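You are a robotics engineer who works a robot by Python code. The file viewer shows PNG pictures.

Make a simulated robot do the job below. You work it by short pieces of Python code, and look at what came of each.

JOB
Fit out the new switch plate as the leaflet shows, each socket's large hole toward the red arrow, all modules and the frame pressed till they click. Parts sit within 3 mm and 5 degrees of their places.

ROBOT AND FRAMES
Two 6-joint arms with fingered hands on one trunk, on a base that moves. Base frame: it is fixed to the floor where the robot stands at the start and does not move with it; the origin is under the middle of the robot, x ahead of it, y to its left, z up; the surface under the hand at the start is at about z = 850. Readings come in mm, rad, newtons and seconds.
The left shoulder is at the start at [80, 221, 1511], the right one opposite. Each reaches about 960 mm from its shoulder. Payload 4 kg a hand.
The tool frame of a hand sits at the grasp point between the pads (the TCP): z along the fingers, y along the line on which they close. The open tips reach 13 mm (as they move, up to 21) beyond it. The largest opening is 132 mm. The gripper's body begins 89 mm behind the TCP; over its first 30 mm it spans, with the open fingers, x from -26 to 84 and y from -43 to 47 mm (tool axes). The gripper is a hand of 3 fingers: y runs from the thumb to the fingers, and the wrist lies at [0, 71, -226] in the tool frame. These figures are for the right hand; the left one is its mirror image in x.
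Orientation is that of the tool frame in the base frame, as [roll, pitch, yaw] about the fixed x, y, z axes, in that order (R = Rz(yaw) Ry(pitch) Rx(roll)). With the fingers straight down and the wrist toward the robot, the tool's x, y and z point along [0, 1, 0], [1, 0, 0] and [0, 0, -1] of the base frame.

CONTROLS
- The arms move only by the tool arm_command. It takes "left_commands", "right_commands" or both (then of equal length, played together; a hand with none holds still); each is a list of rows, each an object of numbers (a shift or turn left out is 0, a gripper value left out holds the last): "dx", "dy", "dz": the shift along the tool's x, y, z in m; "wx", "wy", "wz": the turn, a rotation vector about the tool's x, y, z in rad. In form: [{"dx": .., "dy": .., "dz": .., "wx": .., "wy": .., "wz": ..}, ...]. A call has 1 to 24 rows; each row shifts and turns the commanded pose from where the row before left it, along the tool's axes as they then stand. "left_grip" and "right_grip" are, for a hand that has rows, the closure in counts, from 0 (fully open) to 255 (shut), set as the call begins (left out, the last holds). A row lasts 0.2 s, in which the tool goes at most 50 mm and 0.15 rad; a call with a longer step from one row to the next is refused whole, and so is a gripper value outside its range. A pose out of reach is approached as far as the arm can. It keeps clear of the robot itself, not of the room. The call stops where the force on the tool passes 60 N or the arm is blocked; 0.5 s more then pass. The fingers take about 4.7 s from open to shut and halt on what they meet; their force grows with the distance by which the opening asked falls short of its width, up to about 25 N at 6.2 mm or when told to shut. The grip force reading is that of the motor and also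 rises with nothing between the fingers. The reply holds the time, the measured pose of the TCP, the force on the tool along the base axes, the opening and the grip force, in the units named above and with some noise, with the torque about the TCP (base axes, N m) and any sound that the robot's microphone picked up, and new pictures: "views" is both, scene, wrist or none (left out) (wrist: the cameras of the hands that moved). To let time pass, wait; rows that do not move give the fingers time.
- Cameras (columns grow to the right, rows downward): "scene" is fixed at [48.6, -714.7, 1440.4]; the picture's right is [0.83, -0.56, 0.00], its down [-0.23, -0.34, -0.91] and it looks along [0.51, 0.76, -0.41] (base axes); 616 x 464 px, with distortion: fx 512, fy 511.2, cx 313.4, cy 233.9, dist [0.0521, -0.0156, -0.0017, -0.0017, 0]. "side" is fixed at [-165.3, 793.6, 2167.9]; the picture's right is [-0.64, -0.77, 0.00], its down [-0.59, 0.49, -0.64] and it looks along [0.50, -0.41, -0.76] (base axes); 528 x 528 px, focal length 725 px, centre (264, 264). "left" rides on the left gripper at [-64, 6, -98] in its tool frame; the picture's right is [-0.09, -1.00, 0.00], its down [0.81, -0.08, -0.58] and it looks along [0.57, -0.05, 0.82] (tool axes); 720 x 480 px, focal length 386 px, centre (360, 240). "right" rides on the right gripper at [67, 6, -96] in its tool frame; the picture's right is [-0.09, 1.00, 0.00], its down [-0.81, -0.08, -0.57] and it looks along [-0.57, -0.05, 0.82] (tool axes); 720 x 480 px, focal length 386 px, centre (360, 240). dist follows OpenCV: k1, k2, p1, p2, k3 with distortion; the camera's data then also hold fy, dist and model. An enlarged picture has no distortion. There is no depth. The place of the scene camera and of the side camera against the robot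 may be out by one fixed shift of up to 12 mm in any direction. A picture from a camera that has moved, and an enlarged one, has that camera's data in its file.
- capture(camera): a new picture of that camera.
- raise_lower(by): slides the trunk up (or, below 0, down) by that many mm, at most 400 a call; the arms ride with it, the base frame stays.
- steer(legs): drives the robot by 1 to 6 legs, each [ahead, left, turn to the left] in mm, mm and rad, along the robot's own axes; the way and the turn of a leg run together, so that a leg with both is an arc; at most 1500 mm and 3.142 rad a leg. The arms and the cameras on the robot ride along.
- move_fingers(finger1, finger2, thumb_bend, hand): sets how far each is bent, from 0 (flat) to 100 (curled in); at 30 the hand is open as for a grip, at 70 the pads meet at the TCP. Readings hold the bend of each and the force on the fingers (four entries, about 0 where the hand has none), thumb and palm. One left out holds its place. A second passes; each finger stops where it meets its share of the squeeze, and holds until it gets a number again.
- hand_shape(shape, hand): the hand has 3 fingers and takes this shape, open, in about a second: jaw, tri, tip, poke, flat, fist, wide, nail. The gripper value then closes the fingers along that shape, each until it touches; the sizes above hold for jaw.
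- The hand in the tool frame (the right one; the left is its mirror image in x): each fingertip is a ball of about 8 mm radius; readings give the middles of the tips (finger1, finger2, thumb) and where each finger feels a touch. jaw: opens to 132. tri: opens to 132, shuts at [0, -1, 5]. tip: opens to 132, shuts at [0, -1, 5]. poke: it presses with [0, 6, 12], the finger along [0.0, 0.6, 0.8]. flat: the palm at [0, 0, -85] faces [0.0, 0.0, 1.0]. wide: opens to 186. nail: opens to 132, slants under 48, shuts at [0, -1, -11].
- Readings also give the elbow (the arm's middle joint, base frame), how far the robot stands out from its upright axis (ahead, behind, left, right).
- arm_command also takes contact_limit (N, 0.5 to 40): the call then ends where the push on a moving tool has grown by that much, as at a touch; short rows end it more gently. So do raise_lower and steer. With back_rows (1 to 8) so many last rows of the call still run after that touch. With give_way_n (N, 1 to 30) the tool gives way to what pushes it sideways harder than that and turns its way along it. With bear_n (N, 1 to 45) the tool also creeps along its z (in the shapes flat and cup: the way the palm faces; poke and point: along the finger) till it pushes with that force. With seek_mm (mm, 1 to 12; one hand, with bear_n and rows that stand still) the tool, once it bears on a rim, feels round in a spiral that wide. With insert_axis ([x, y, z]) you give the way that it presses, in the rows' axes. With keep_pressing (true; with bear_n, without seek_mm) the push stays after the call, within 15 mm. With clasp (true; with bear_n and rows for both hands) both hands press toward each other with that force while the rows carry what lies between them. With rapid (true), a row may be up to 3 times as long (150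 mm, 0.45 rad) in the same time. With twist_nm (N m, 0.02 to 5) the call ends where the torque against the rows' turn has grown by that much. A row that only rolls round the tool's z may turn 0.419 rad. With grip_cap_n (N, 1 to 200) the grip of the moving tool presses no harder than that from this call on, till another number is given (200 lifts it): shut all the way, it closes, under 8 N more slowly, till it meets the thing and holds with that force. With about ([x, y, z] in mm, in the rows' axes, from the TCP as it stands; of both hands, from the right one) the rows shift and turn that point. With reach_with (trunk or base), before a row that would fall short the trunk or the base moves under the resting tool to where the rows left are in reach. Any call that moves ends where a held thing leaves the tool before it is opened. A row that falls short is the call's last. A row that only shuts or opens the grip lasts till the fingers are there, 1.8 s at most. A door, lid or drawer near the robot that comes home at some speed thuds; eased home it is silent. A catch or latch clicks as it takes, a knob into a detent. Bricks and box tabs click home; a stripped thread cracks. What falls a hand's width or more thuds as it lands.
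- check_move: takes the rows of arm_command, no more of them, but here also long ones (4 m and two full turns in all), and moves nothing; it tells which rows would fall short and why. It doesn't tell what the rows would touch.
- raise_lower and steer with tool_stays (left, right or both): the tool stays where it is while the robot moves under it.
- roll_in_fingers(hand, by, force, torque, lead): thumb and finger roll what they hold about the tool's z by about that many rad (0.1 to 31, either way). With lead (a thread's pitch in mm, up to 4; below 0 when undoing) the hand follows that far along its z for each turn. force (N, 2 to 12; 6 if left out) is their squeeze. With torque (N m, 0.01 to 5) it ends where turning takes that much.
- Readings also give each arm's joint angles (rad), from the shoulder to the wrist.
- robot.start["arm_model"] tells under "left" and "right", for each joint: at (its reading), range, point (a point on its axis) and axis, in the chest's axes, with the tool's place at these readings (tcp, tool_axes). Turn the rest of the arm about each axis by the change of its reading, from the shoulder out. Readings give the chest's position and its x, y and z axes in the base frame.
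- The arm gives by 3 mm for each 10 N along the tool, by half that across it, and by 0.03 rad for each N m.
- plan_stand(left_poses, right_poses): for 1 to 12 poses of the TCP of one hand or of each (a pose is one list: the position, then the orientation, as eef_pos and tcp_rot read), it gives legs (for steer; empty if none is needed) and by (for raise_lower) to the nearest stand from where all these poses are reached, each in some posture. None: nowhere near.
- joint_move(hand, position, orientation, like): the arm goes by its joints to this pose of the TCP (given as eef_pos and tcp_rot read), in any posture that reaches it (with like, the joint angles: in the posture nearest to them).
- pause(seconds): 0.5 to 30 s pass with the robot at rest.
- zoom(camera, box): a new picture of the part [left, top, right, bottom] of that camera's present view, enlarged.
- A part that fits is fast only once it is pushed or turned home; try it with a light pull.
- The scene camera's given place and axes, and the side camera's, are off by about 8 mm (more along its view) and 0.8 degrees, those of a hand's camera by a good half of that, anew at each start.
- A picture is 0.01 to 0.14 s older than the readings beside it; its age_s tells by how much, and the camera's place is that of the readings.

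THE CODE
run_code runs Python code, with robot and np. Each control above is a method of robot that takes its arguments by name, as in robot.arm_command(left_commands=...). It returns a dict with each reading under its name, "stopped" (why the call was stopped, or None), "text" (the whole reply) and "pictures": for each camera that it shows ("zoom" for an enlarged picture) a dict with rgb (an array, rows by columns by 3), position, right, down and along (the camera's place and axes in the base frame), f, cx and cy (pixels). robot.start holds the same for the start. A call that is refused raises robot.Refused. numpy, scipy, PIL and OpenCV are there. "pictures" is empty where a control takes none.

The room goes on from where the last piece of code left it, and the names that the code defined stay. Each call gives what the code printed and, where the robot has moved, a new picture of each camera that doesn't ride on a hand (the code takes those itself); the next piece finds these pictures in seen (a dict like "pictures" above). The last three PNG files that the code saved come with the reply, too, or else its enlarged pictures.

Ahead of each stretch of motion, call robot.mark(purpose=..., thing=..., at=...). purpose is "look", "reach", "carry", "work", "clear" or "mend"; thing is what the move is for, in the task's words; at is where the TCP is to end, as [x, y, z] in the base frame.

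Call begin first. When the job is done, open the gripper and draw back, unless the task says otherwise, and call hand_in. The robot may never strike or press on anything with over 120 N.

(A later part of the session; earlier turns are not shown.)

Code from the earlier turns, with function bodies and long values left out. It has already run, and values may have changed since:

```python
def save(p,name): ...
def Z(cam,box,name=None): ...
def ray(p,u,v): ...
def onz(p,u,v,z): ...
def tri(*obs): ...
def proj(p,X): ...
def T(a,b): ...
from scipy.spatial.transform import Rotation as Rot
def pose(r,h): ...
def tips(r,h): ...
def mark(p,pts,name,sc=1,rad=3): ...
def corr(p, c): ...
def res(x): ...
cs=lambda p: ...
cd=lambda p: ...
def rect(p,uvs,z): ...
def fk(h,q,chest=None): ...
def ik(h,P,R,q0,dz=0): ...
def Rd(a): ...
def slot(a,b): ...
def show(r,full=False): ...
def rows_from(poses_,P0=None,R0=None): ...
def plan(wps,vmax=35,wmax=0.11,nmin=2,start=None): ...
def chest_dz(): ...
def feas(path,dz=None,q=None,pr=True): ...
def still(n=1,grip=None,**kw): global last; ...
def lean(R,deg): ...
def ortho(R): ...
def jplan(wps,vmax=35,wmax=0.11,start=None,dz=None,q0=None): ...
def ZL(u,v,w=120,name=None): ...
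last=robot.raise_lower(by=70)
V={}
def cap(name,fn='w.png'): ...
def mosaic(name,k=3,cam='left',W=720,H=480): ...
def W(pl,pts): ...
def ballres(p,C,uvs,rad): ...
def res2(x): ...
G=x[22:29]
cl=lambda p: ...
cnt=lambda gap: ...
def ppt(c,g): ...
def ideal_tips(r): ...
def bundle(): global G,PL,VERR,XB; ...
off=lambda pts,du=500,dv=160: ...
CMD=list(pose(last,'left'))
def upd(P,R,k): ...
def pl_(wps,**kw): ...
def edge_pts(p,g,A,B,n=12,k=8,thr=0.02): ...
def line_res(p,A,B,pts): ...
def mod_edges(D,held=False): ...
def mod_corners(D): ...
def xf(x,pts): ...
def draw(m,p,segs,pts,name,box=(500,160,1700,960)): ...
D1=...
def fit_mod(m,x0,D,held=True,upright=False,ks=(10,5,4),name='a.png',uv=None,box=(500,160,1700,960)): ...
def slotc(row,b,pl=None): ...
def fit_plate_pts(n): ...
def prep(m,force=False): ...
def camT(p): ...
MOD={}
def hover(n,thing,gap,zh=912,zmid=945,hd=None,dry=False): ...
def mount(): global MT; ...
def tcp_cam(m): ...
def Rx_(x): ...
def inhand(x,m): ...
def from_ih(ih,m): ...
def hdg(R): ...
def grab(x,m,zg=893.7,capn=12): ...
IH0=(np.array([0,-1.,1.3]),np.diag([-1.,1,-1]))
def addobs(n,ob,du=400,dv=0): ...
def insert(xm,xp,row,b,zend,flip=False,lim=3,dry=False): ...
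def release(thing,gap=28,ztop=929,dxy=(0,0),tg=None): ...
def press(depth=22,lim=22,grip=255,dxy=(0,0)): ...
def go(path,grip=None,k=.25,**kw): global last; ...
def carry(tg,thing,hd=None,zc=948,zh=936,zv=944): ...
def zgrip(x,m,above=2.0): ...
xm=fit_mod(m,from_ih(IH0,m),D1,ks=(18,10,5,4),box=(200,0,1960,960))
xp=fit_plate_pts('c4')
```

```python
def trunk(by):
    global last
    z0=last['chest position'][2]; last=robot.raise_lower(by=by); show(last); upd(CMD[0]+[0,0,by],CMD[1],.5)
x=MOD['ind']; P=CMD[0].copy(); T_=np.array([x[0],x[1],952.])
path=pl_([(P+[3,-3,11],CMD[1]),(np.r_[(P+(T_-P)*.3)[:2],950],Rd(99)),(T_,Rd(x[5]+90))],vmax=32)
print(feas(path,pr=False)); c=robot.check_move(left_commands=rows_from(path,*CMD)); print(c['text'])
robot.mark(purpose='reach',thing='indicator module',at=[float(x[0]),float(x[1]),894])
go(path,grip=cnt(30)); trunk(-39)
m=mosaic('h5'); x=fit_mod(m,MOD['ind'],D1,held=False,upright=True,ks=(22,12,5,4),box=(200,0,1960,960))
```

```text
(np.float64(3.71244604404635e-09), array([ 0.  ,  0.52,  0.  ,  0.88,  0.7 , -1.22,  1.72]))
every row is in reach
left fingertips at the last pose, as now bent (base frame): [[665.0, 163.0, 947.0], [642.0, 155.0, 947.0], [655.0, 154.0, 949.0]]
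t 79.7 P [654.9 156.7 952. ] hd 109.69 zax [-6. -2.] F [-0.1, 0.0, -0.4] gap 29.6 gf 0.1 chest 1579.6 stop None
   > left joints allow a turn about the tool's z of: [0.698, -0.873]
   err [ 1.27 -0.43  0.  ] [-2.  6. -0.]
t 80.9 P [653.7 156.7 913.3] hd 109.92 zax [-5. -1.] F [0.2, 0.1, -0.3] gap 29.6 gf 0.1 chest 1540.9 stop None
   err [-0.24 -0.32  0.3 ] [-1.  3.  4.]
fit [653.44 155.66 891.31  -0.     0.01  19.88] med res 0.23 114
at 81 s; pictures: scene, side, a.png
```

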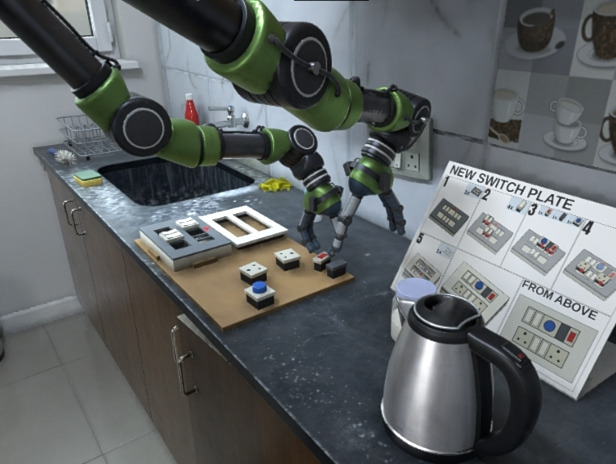

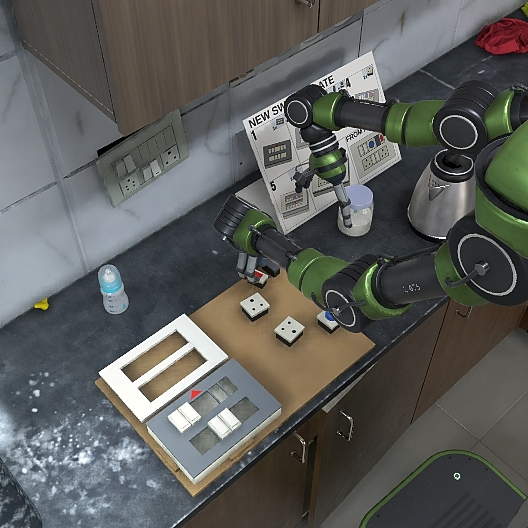

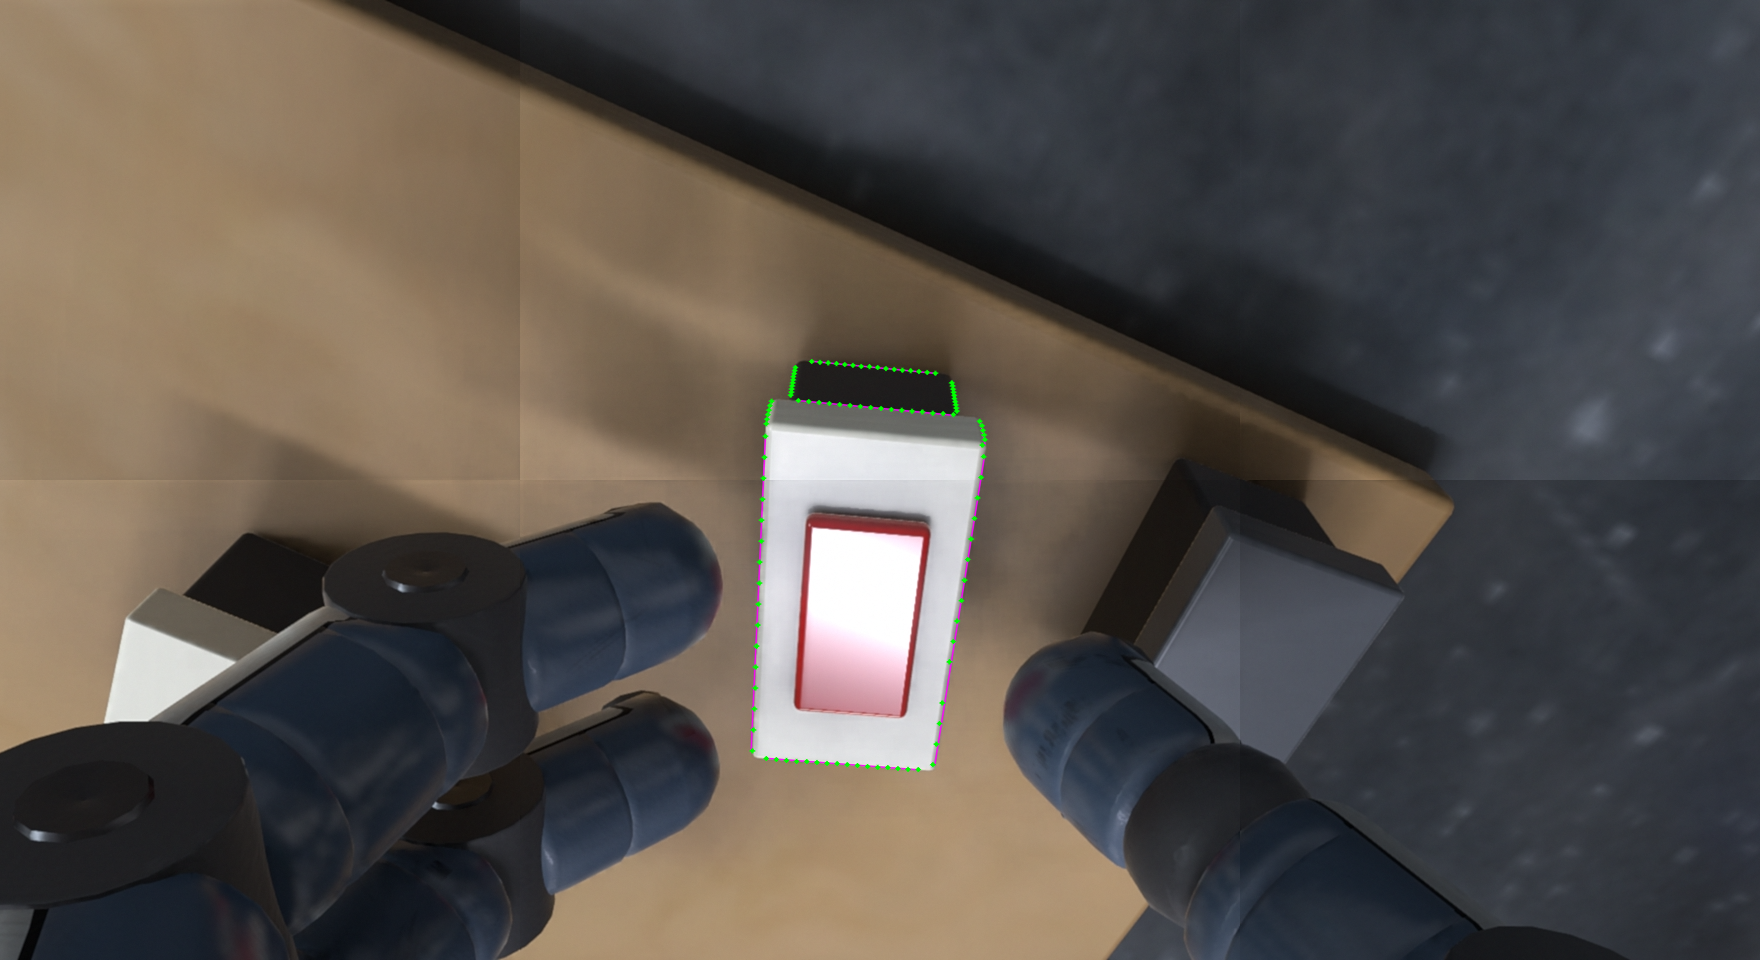

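```python
grab(x,V['h5'],zg=zgrip(x,V['h5']))
assert 18<last['left_finger_gap']<25
carry(slotc(1,-2.5),'indicator module',zh=935,zv=941)
m=mosaic('c5'); xm=fit_mod(m,from_ih(IH0,m),D1,ks=(18,10,5,4),box=(0,0,1760,960))
```

```text
height over top 21.188818185258356 21.299999999999955 21.149999999999977
corr [0.48 0.13] 0.0
t 82.3 P [654.3 157.1 893.4] hd 109.92 zax [-2.  5.] F [-0.3, 0.0, -0.3] gap 29.6 gf 0.2 chest 1540.9 stop None
   > left joints allow a turn about the tool's z of: [0.524, -1.047]
   err [-0.    0.11 -0.51] [5. 2. 2.]
t 83.6 P [654.6 156.9 893.2] hd 109.92 zax [-2.  5.] F [0.0, -1.0, 0.6] gap 20.8 gf 12.2 chest 1541.6 stop None
   > left joints allow a turn about the tool's z of: [0.524, -1.047]
[[-12.0, 12.3, 4.4], [12.0, 12.1, 5.6], [0.2, -10.7, 4.5]] [5.8, 5.8, 0.1, 0.1, 11.5, 0.1]
16 1.8968532208573958e-08 [ 0.55  0.18  0.    1.45  0.65 -1.93  1.21]
t 87.1 P [465.  386.8 934.1] hd 92.67 zax [ 0. -1.] F [-0.7, -0.1, -1.0] gap 20.8 gf 12.3 chest 1540.6 stop None
   > left joints allow a turn about the tool's z of: [0.175, -1.745]
   err [ 0.29  0.41 -0.9 ] [-1. -0. -3.]
[[-11.9, 12.8, 5.0], [12.1, 11.4, 5.9], [0.6, -10.5, 3.8]]
fit [463.84 385.68 933.85  -1.16   0.44   2.67] med res 0.28 117
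at 87 s; pictures: scene, side, a.png
```

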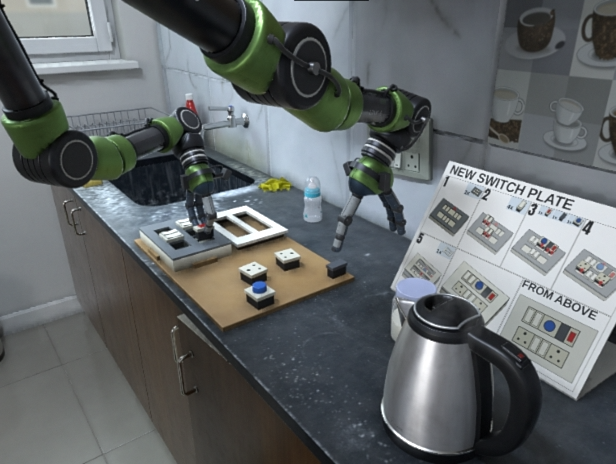

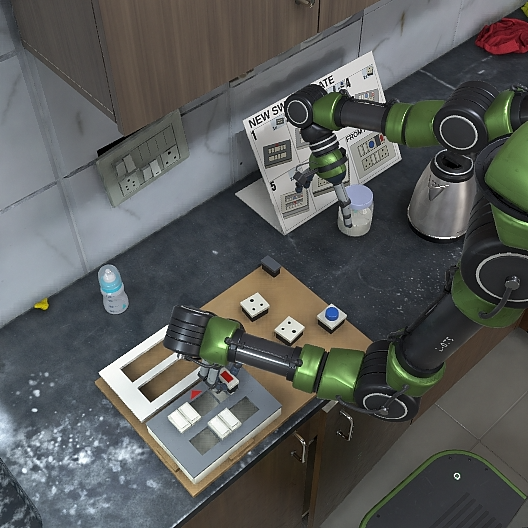

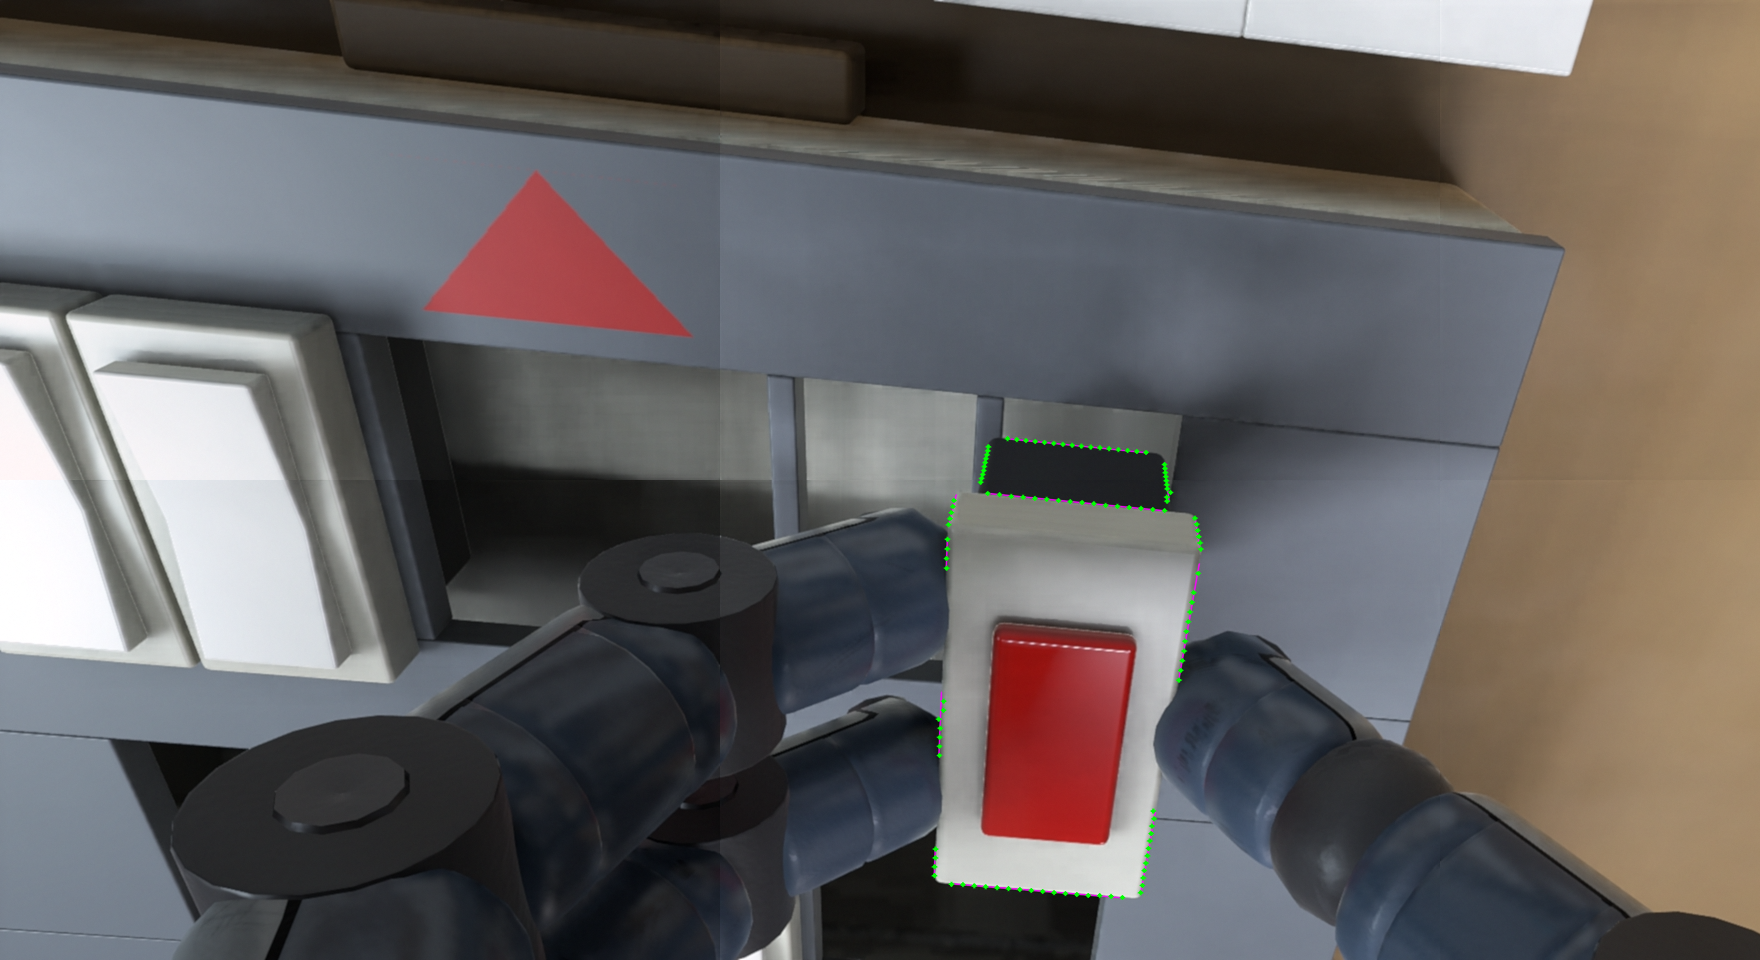

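```python
addobs('c5',{('o',1,-1):(1565,248),('e',1,1,-1):(1500,447),('e',1,-1,-1):(1411,721),(1,1,-3,0):(1183,415),(1,1,-2,1):(977,395),(1,1,-2,-1):(1003,398),(1,1,-1,1):(768,375),(1,1,-1,-1):(794,378),(1,1,1,-1):(357,335),(1,-1,1,-1):(437,642),(-1,1,3,0):(110,739)},du=0)
xp=fit_plate_pts('c5')
insert(xm,xp,1,-2.5,915)
if last['left_eef_pos'][2]<919:
    release('indicator module',tg=slotc(1,-2.5),ztop=927)
    Z('scene',[165,205,245,265],'a.png')
    print(press(depth=26))
Z('scene',[165,205,245,265],'b.png')
```

```text
plate [432.22 443.02 898.08  -0.02   0.15   2.51] 0.8928925269261397
bottom [463.64 385.06 903.86] slot [465.74 383.49 898.02] dR [ 1.15 -0.24 -0.16]
d [ 1.98 -2.18  0.03]
t 88.7 P [466.5 387.  914.8] hd 92.68 zax [ 7. 23.] F [1.4, -0.6, -0.2] gap 20.8 gf 12.4 chest 1540.6 stop None
   > left joints allow a turn about the tool's z of: [0.175, -1.745]
   err [-0.26  2.69 -0.2 ] [ 3. -3.  0.]
[5.8, 5.6, 0.0, 0.0, 11.6, 0.0]
t 90.8 P [464.9 385.5 925.2] hd 92.73 zax [2. 3.] F [-0.2, 0.1, 0.0] gap 28.1 gf 0.0 chest 1540.6 stop None
   > left joints allow a turn about the tool's z of: [0.175, -1.745]
   err [ 0.14  0.11 -1.8 ] [ 3. -2.  1.]
t 92.6 P [464.9 385.6 925.1] hd 92.73 zax [2. 3.] F [-0.3, 0.2, -0.1] gap 0.0 gf 2.8 chest 1540.6 stop None
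   > left joints allow a turn about the tool's z of: [0.175, -1.745]
t 94.6 P [465.9 387.8 921. ] hd 92.73 zax [-0.  3.] F [-2.2, 0.1, 5.2] gap 0.0 gf 12.5 chest 1540.3 stop stopped in row 8 (left hand): the force on the tool changed by as much as was asked; the commanded pose now lies on the row's line, as far along as the tool got
   > left joints allow a turn about the tool's z of: [0.175, -1.745]
   > heard: snap
   > stopped in row 8 (left hand): the force on the tool changed by as much as was asked; the commanded pose now lies on the row's line, as far along as the tool got
   err [1.1  2.38 0.  ] [2. 1. 1.]
True
at 95 s; pictures: scene, side, a.png, b.png
```

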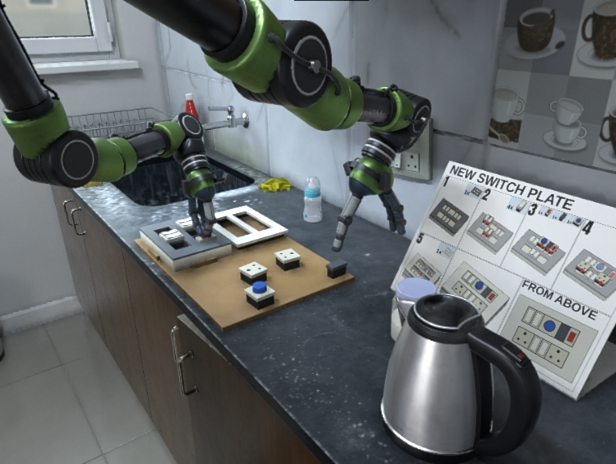

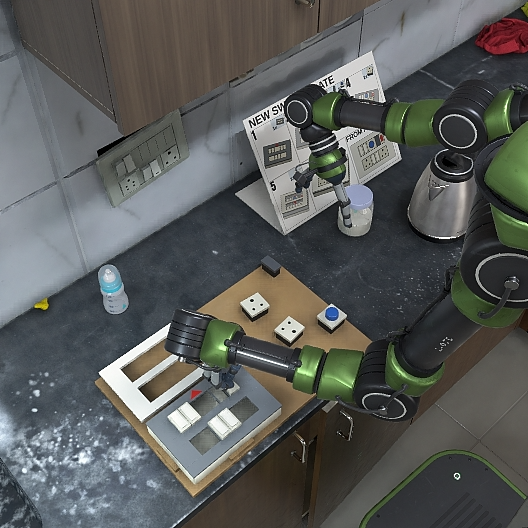

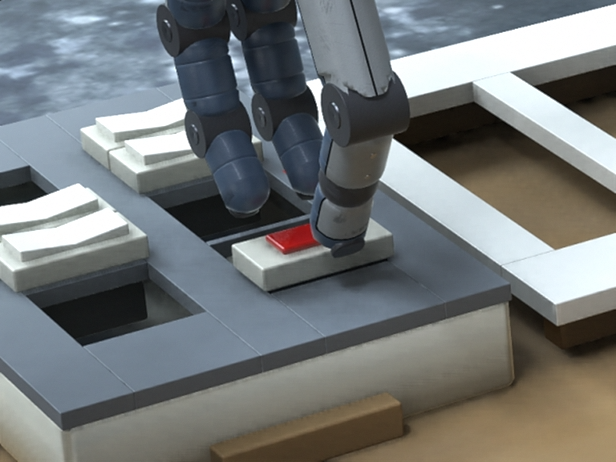

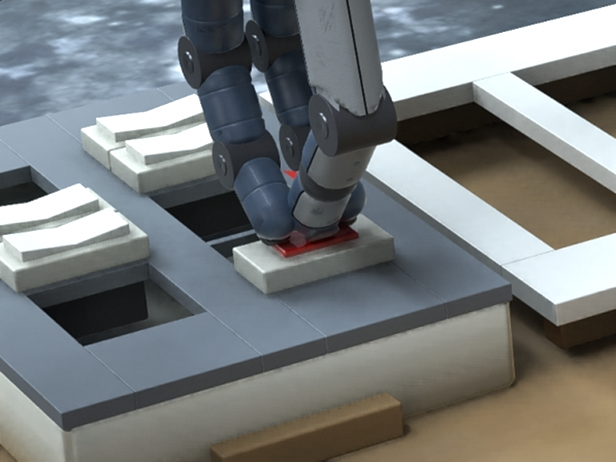

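```python
path=hover('blank','blank module',33,zmid=938,dry=True)
c=robot.check_move(left_commands=rows_from(path+[(np.r_[MOD['blank'][:2],893],path[-1][1]),(np.r_[MOD['blank'][:2],935],path[-1][1])],*CMD)); print(c['text'])
if c['text'].startswith('every row'):
    hover('blank','blank module',33,zmid=938)
    m=mosaic('h6'); x=fit_mod(m,MOD['blank'],D1,held=False,upright=True,ks=(22,12,5,4),box=(200,0,1960,960))
```

```text
14 6.57218175560038e-09 [-0.07  0.64  0.    0.67  0.73 -1.27  1.53]
not run
every row is in reach
left fingertips at the last pose, as now bent (base frame): [[672.0, 111.0, 931.0], [648.0, 109.0, 931.0], [660.0, 105.0, 933.0]]
14 6.57218175560038e-09 [-0.07  0.64  0.    0.67  0.73 -1.27  1.53]
t 98.2 P [660.2 108.4 911.3] hd 95.53 zax [-1. -2.] F [0.7, 0.6, 0.6] gap 34.1 gf 0.1 chest 1542.4 stop None
   > left joints allow a turn about the tool's z of: [0.349, -1.047]
   err [-0.05 -1.53 -0.7 ] [-2.  1.  0.]
fit [660.75 108.29 891.1    0.02   0.02   5.19] med res 0.37 112
at 98 s; pictures: scene, side, a.png
```

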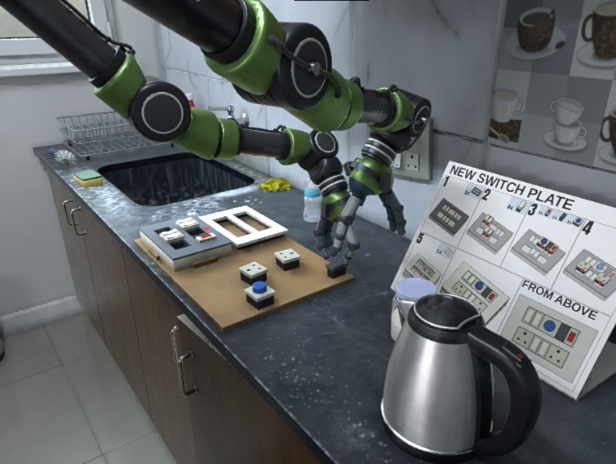

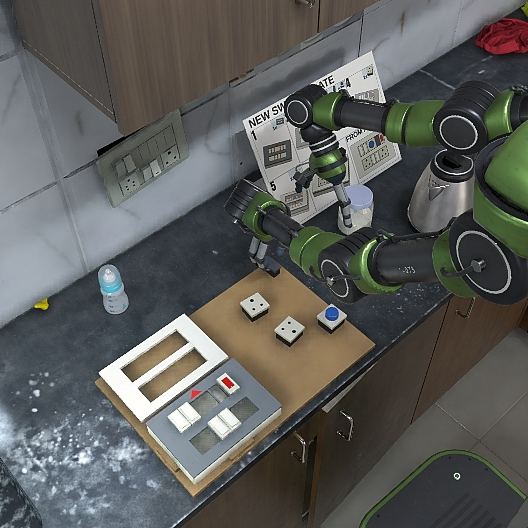

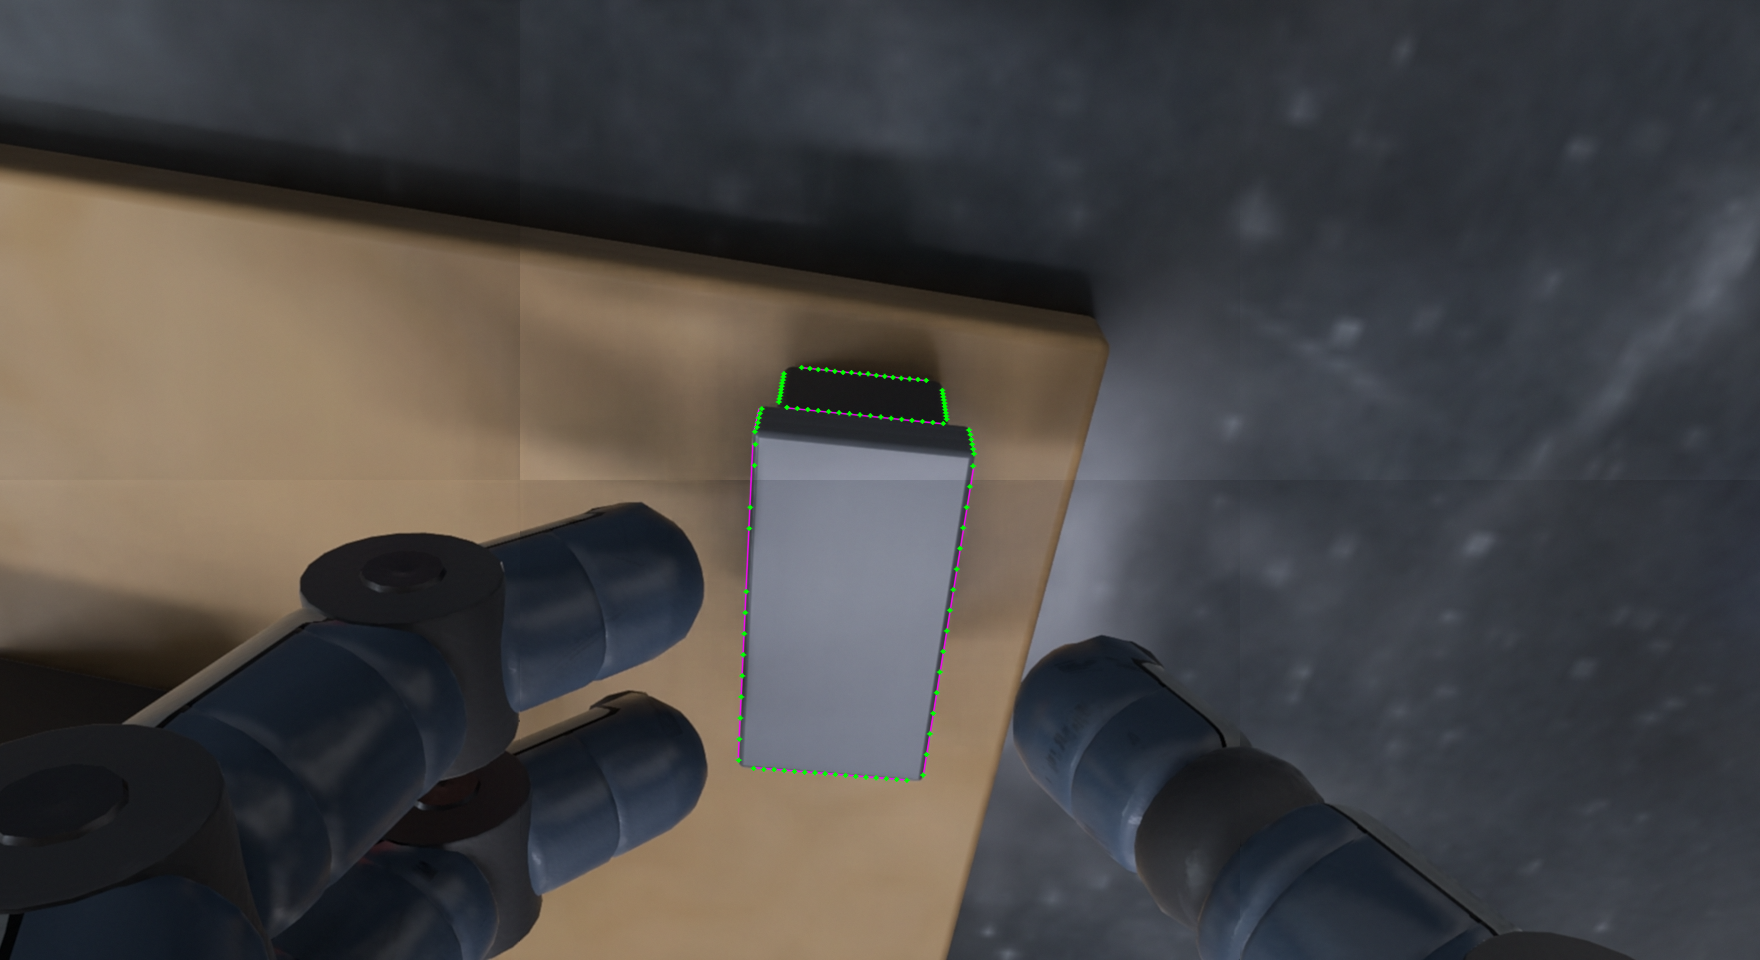

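```python
grab(x,V['h6'],zg=zgrip(x,V['h6']))
assert 18<last['left_finger_gap']<25
carry(slotc(1,-1.5)+[.7,-.7,0],'blank module',zc=946,zh=935.5,zv=943)
m=mosaic('c6'); xm=fit_mod(m,from_ih(IH0,m),D1,ks=(18,10,5,4),box=(200,0,1960,960))
```

```text
height over top 19.529252041395353 19.299999999999955 19.825000000000045
corr [-0.03  1.31] -0.39
t 100.1 P [659.8 110.1 894.4] hd 95.19 zax [-3.  1.] F [-0.1, -0.1, -0.7] gap 34.1 gf 0.0 chest 1542.4 stop None
   > left joints allow a turn about the tool's z of: [0.175, -1.222]
   err [-0.4  -0.76 -0.01] [1. 3. 1.]
t 101.6 P [659.9 110.1 894.3] hd 95.19 zax [-3.  1.] F [-0.2, 0.5, 0.0] gap 20.9 gf 12.0 chest 1542.4 stop None
   > left joints allow a turn about the tool's z of: [0.175, -1.222]
[[-12.9, 13.1, 4.8], [11.6, 12.0, 4.9], [-0.1, -10.8, 4.1]] [5.2, 5.4, 0.0, 0.0, 10.8, 0.0]
18 1.1000392984270074e-08 [ 0.6   0.22  0.    1.4   0.63 -1.95  1.16]
t 106.3 P [465.1 409.3 934.6] hd 92.84 zax [3. 1.] F [0.3, 0.2, 0.5] gap 21.0 gf 12.1 chest 1541.6 stop None
   > left joints allow a turn about the tool's z of: [0.0, -1.745]
   err [ 0.77 -0.74 -0.9 ] [ 1. -3. -0.]
[[-11.4, 13.3, 4.9], [11.3, 11.9, 4.9], [0.0, -10.5, 4.3]]
fit [464.27 409.19 932.33  -2.49  -0.49   3.32] med res 0.31 115
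at 106 s; pictures: scene, side, a.png
```

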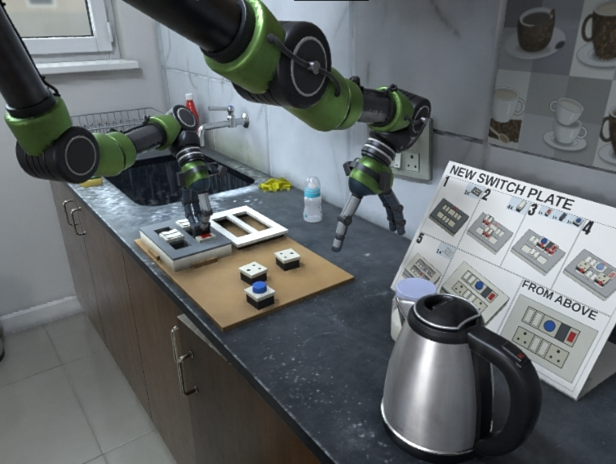

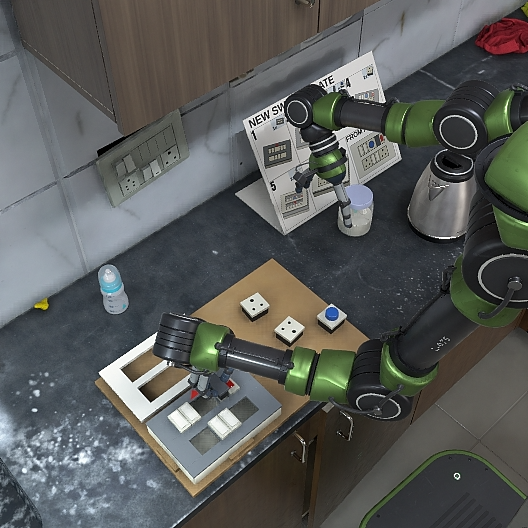

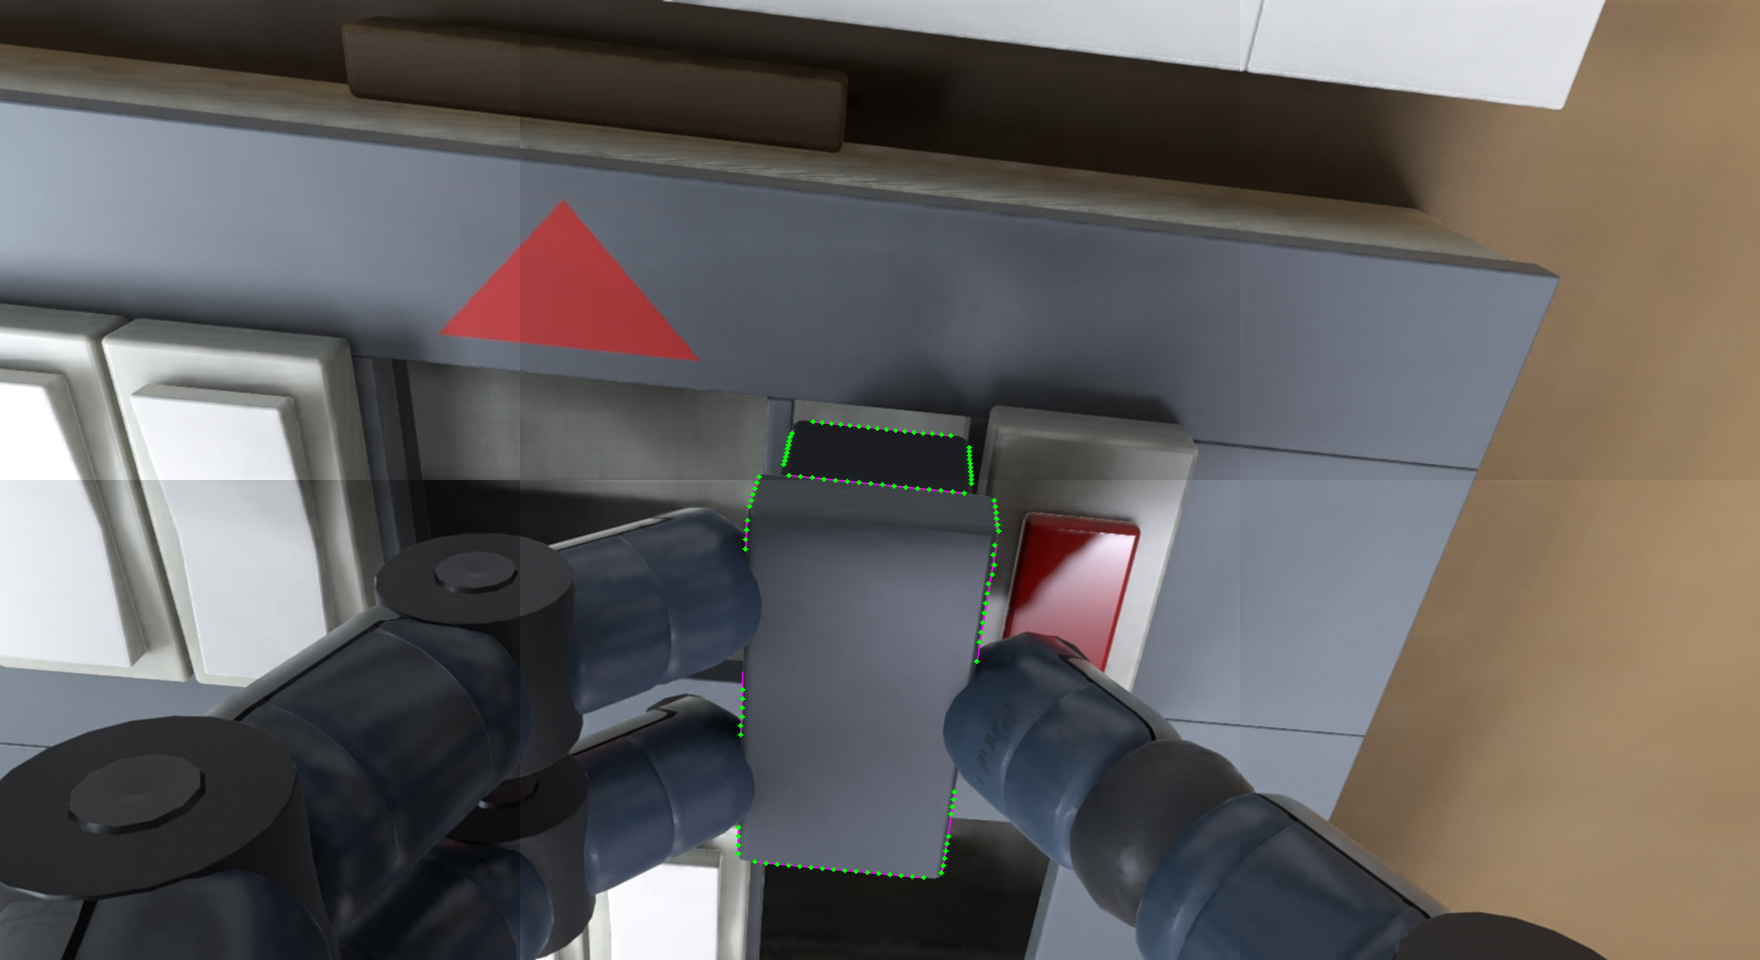

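```python
addobs('c6',{('o',1,-1):(1560,277),('e',1,1,-1):(1479,469),('e',1,-1,-1):(1366,736),(1,1,-2,1):(972,417),(1,1,-1,1):(768,397),(1,1,-1,-1):(793,400),(1,1,1,-1):(369,357)},du=200)
xp=fit_plate_pts('c6')
def insert(xm,xp,row,b,zend,flip=False,lim=3,dry=False,fr=1.):
    bot=xf(xm,[0,0,-30]); sl=xf(xp,[row*G[0],b*G[2],0])
    Rt=Rx_(xp)@(np.diag([-1.,-1,1]) if flip else np.eye(3)); w=Rot.from_matrix(Rt@Rx_(xm).T).as_rotvec(); dR=Rot.from_rotvec(w*[fr,fr,1]).as_matrix()
    print('bottom',bot,'slot',sl,'dR',np.degrees(w))
    Pc,Rc=tcp_cam(m); h=bot[2]-sl[2]
    d=(sl+[0,0,h]+dR@(Pc-bot))-Pc; print('d',d)
    assert np.linalg.norm(d)<6 and Rot.from_matrix(dR).magnitude()<0.1
    P=CMD[0]+d; R=dR@CMD[1]; n=max(1,int(np.ceil((P[2]-h-2-zend)/4)))
    path=[(P-[0,0,max(0,h-3)],R),(P-[0,0,h-.7],R),(P-[0,0,h+2],R)]+[(np.r_[P[:2],z],R) for z in np.linspace(P[2]-h-2,zend,n+1)[1:]]
    if dry: return path
    go(path,contact_limit=lim); print(last['left_finger forces'])
assert abs(xp[3])<.7 and abs(xp[4])<.7
insert(xm,xp,1,-1.5,923,fr=.6)
Z('left',[310,115,430,195],'a.png')
Z('scene',[165,200,245,260],'b.png')
```

```text
plate [432.47 443.47 899.06   0.46   0.58   2.3 ] 0.6657785002801693
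bottom [464.6  407.91 902.36] slot [464.79 408.17 898.46] dR [ 2.89  1.21 -1.02]
d [ 0.62 -0.7   0.05]
t 107.7 P [464.7 409.7 922.5] hd 91.79 zax [-11.  28.] F [-0.4, -1.1, 1.9] gap 20.9 gf 12.0 chest 1541.7 stop None
   > left joints allow a turn about the tool's z of: [0.175, -1.745]
   err [-0.44  0.55 -0.5 ] [-2. -1. -0.]
[5.3, 5.3, 0.0, 0.0, 13.2, 0.1]
at 108 s; pictures: scene, side, a.png, b.png
```

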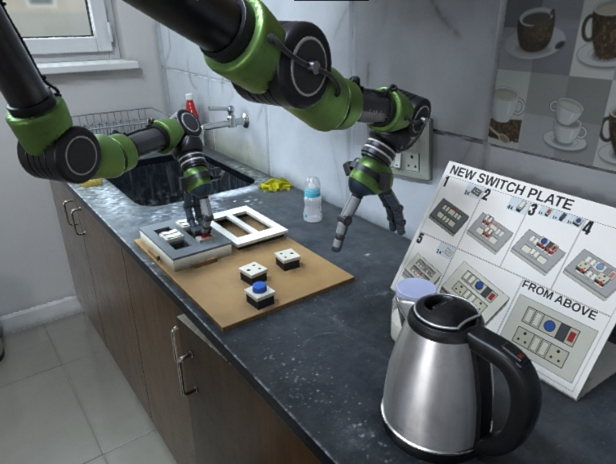

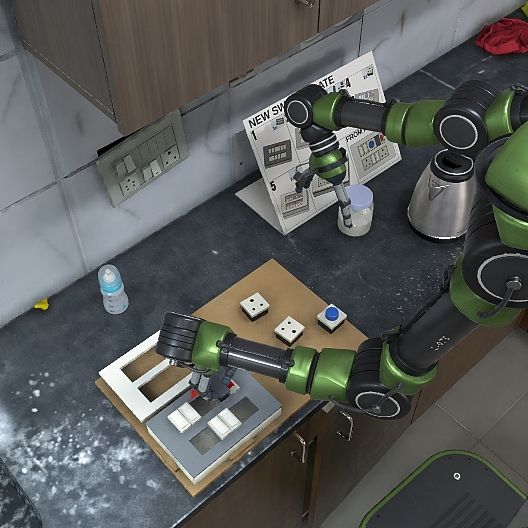

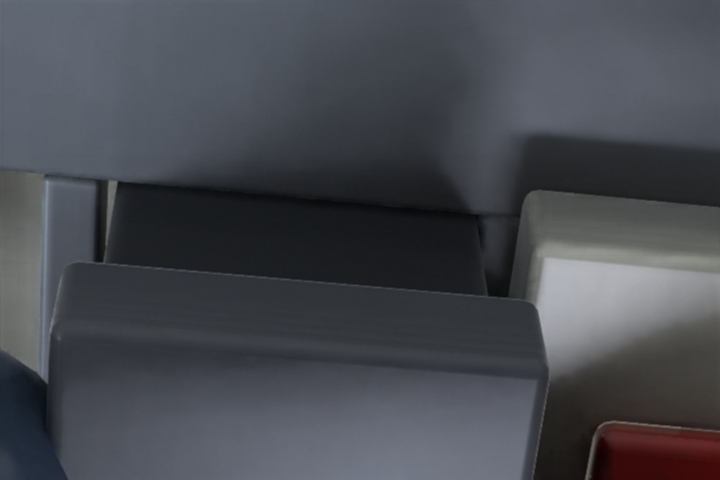

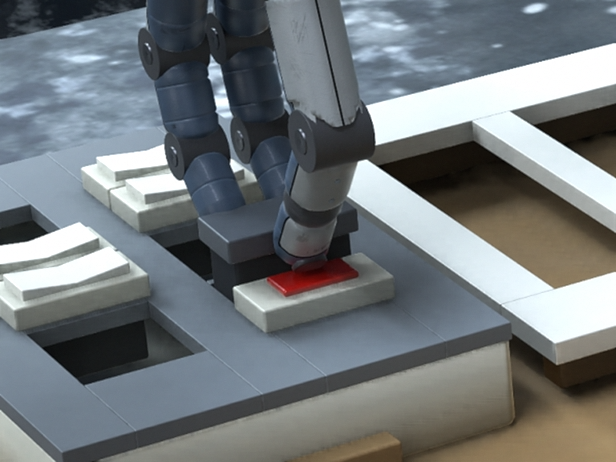

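```python
def release(thing,gap=28,ztop=929,tg=None):
    P=CMD[0].copy(); R=CMD[1]; R2=Rd(hdg(R))
    robot.mark(purpose='work',thing=thing+' (press till it clicks)',at=[float(P[0]),float(P[1]),920])
    E=np.r_[P[:2] if tg is None else tg[:2],ztop]
    go([(P+[0,0,.6],R),(P+[0,0,1],R),(P+[0,0,1.4],R),((P+E)/2+[0,0,1],R2),(E,R2)],grip=cnt(gap))
release('blank module',tg=slotc(1,-1.5),ztop=926)
Z('left',[260,100,500,260],'a.png')
Z('scene',[165,200,245,260],'b.png')
```

```text
t 109.6 P [464.6 410.3 926.6] hd 91.87 zax [ 0. -3.] F [-0.2, 0.8, -0.5] gap 29.0 gf 0.0 chest 1541.6 stop None
   > left joints allow a turn about the tool's z of: [0.0, -1.92]
   err [0.92 0.55 0.6 ] [-3. -0.  1.]
at 110 s; pictures: scene, side, a.png, b.png
```

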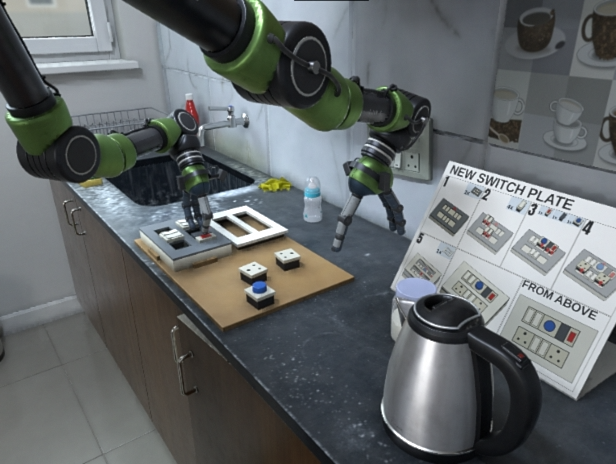

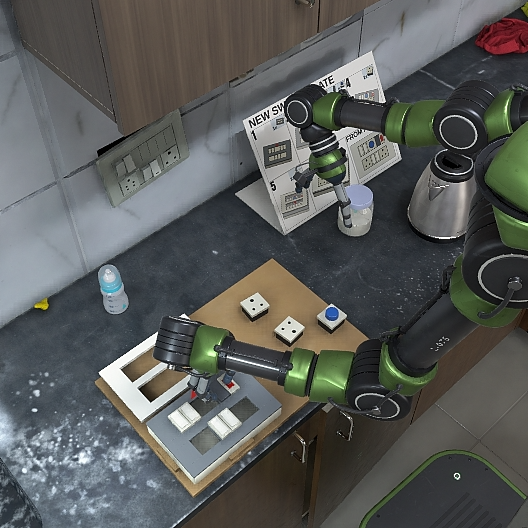

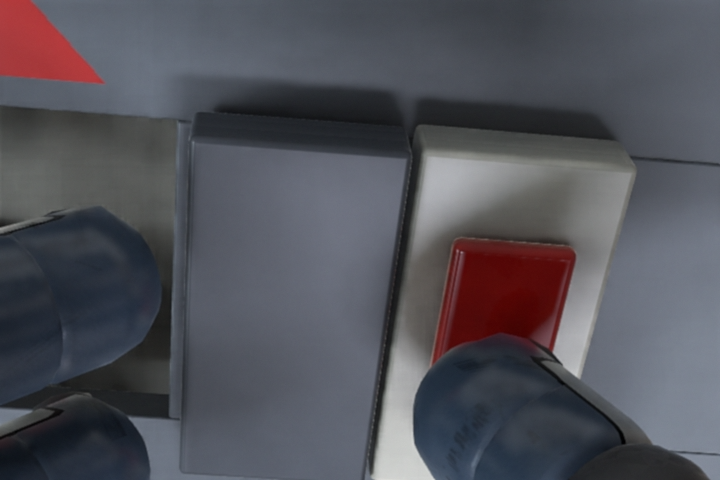

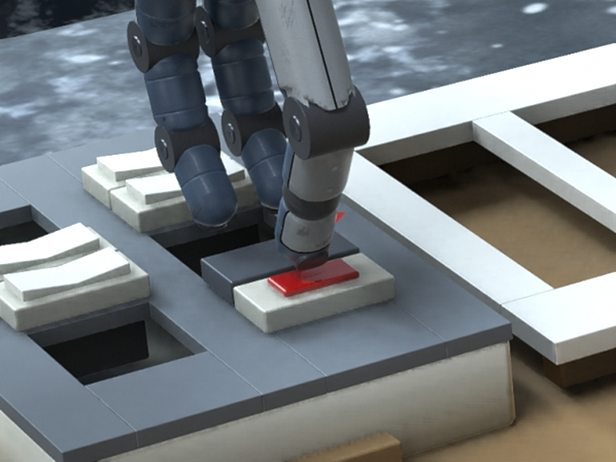

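```python
ok=press(depth=28,dxy=(0,-1)); print(ok)
Z('scene',[165,200,245,260],'b.png')
if ok:
    robot.mark(purpose='reach',thing='dimmer module',at=[462,105,894])
    trunk(38)
    x=MOD['dim']; P=CMD[0].copy(); T_=np.array([x[0],x[1],916.])
    path=pl_([(np.r_[(P+(T_-P)*.75)[:2],946],Rd(93.5)),(np.r_[(P+(T_-P)*.985)[:2],930],Rd(x[5]+90)),(T_,Rd(x[5]+90))],vmax=27)
    print(len(path),feas(path,pr=False))
    go(path,grip=cnt(59))
    D2=D1+[0,24.38,0,0,24.38,0]
    m=mosaic('h7'); x=fit_mod(m,MOD['dim'],D2,held=False,upright=True,ks=(22,12,5,4),box=(200,0,1960,960))
```

```text
t 111.6 P [464.7 410.3 926.6] hd 91.87 zax [ 0. -3.] F [-1.1, 0.1, -1.2] gap 0.0 gf 3.1 chest 1541.6 stop None
   > left joints allow a turn about the tool's z of: [0.0, -1.92]
t 113.8 P [465.9 409.5 918.1] hd 91.81 zax [-2. -4.] F [-2.1, 1.0, 4.8] gap 0.0 gf 12.5 chest 1541.3 stop stopped in row 8 (left hand): the force on the tool changed by as much as was asked; the commanded pose now lies on the row's line, as far along as the tool got
   > left joints allow a turn about the tool's z of: [0.175, -1.745]
   > heard: snap
   > stopped in row 8 (left hand): the force on the tool changed by as much as was asked; the commanded pose now lies on the row's line, as far along as the tool got
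   err [1.99 0.62 0.  ] [-3.  2. -0.]
True
t 115.0 P [463.8 407.6 956.2] hd 91.81 zax [-1. -4.] F [0.0, -0.1, -0.2] gap 0.0 gf 3.2 chest 1579.3 stop None
   err [-0.41 -1.38  0.1 ] [-3.  1. -0.]
14 (np.float64(5.7570916036506575e-09), array([-0.12,  0.01,  0.  ,  1.49,  0.7 , -1.39,  1.67]))
t 119.0 P [461.2 103.7 914.3] hd 93.93 zax [-3.  7.] F [0.0, -0.7, 0.1] gap 58.9 gf 0.1 chest 1579.5 stop None
   > left joints allow a turn about the tool's z of: [1.222, -1.047]
   err [-1.07 -1.2  -1.7 ] [ 7.  3. -5.]
fit [461.06 104.11 890.62  -0.     0.01   5.31] med res 0.46 111
at 119 s; pictures: scene, side, b.png, a.png
```

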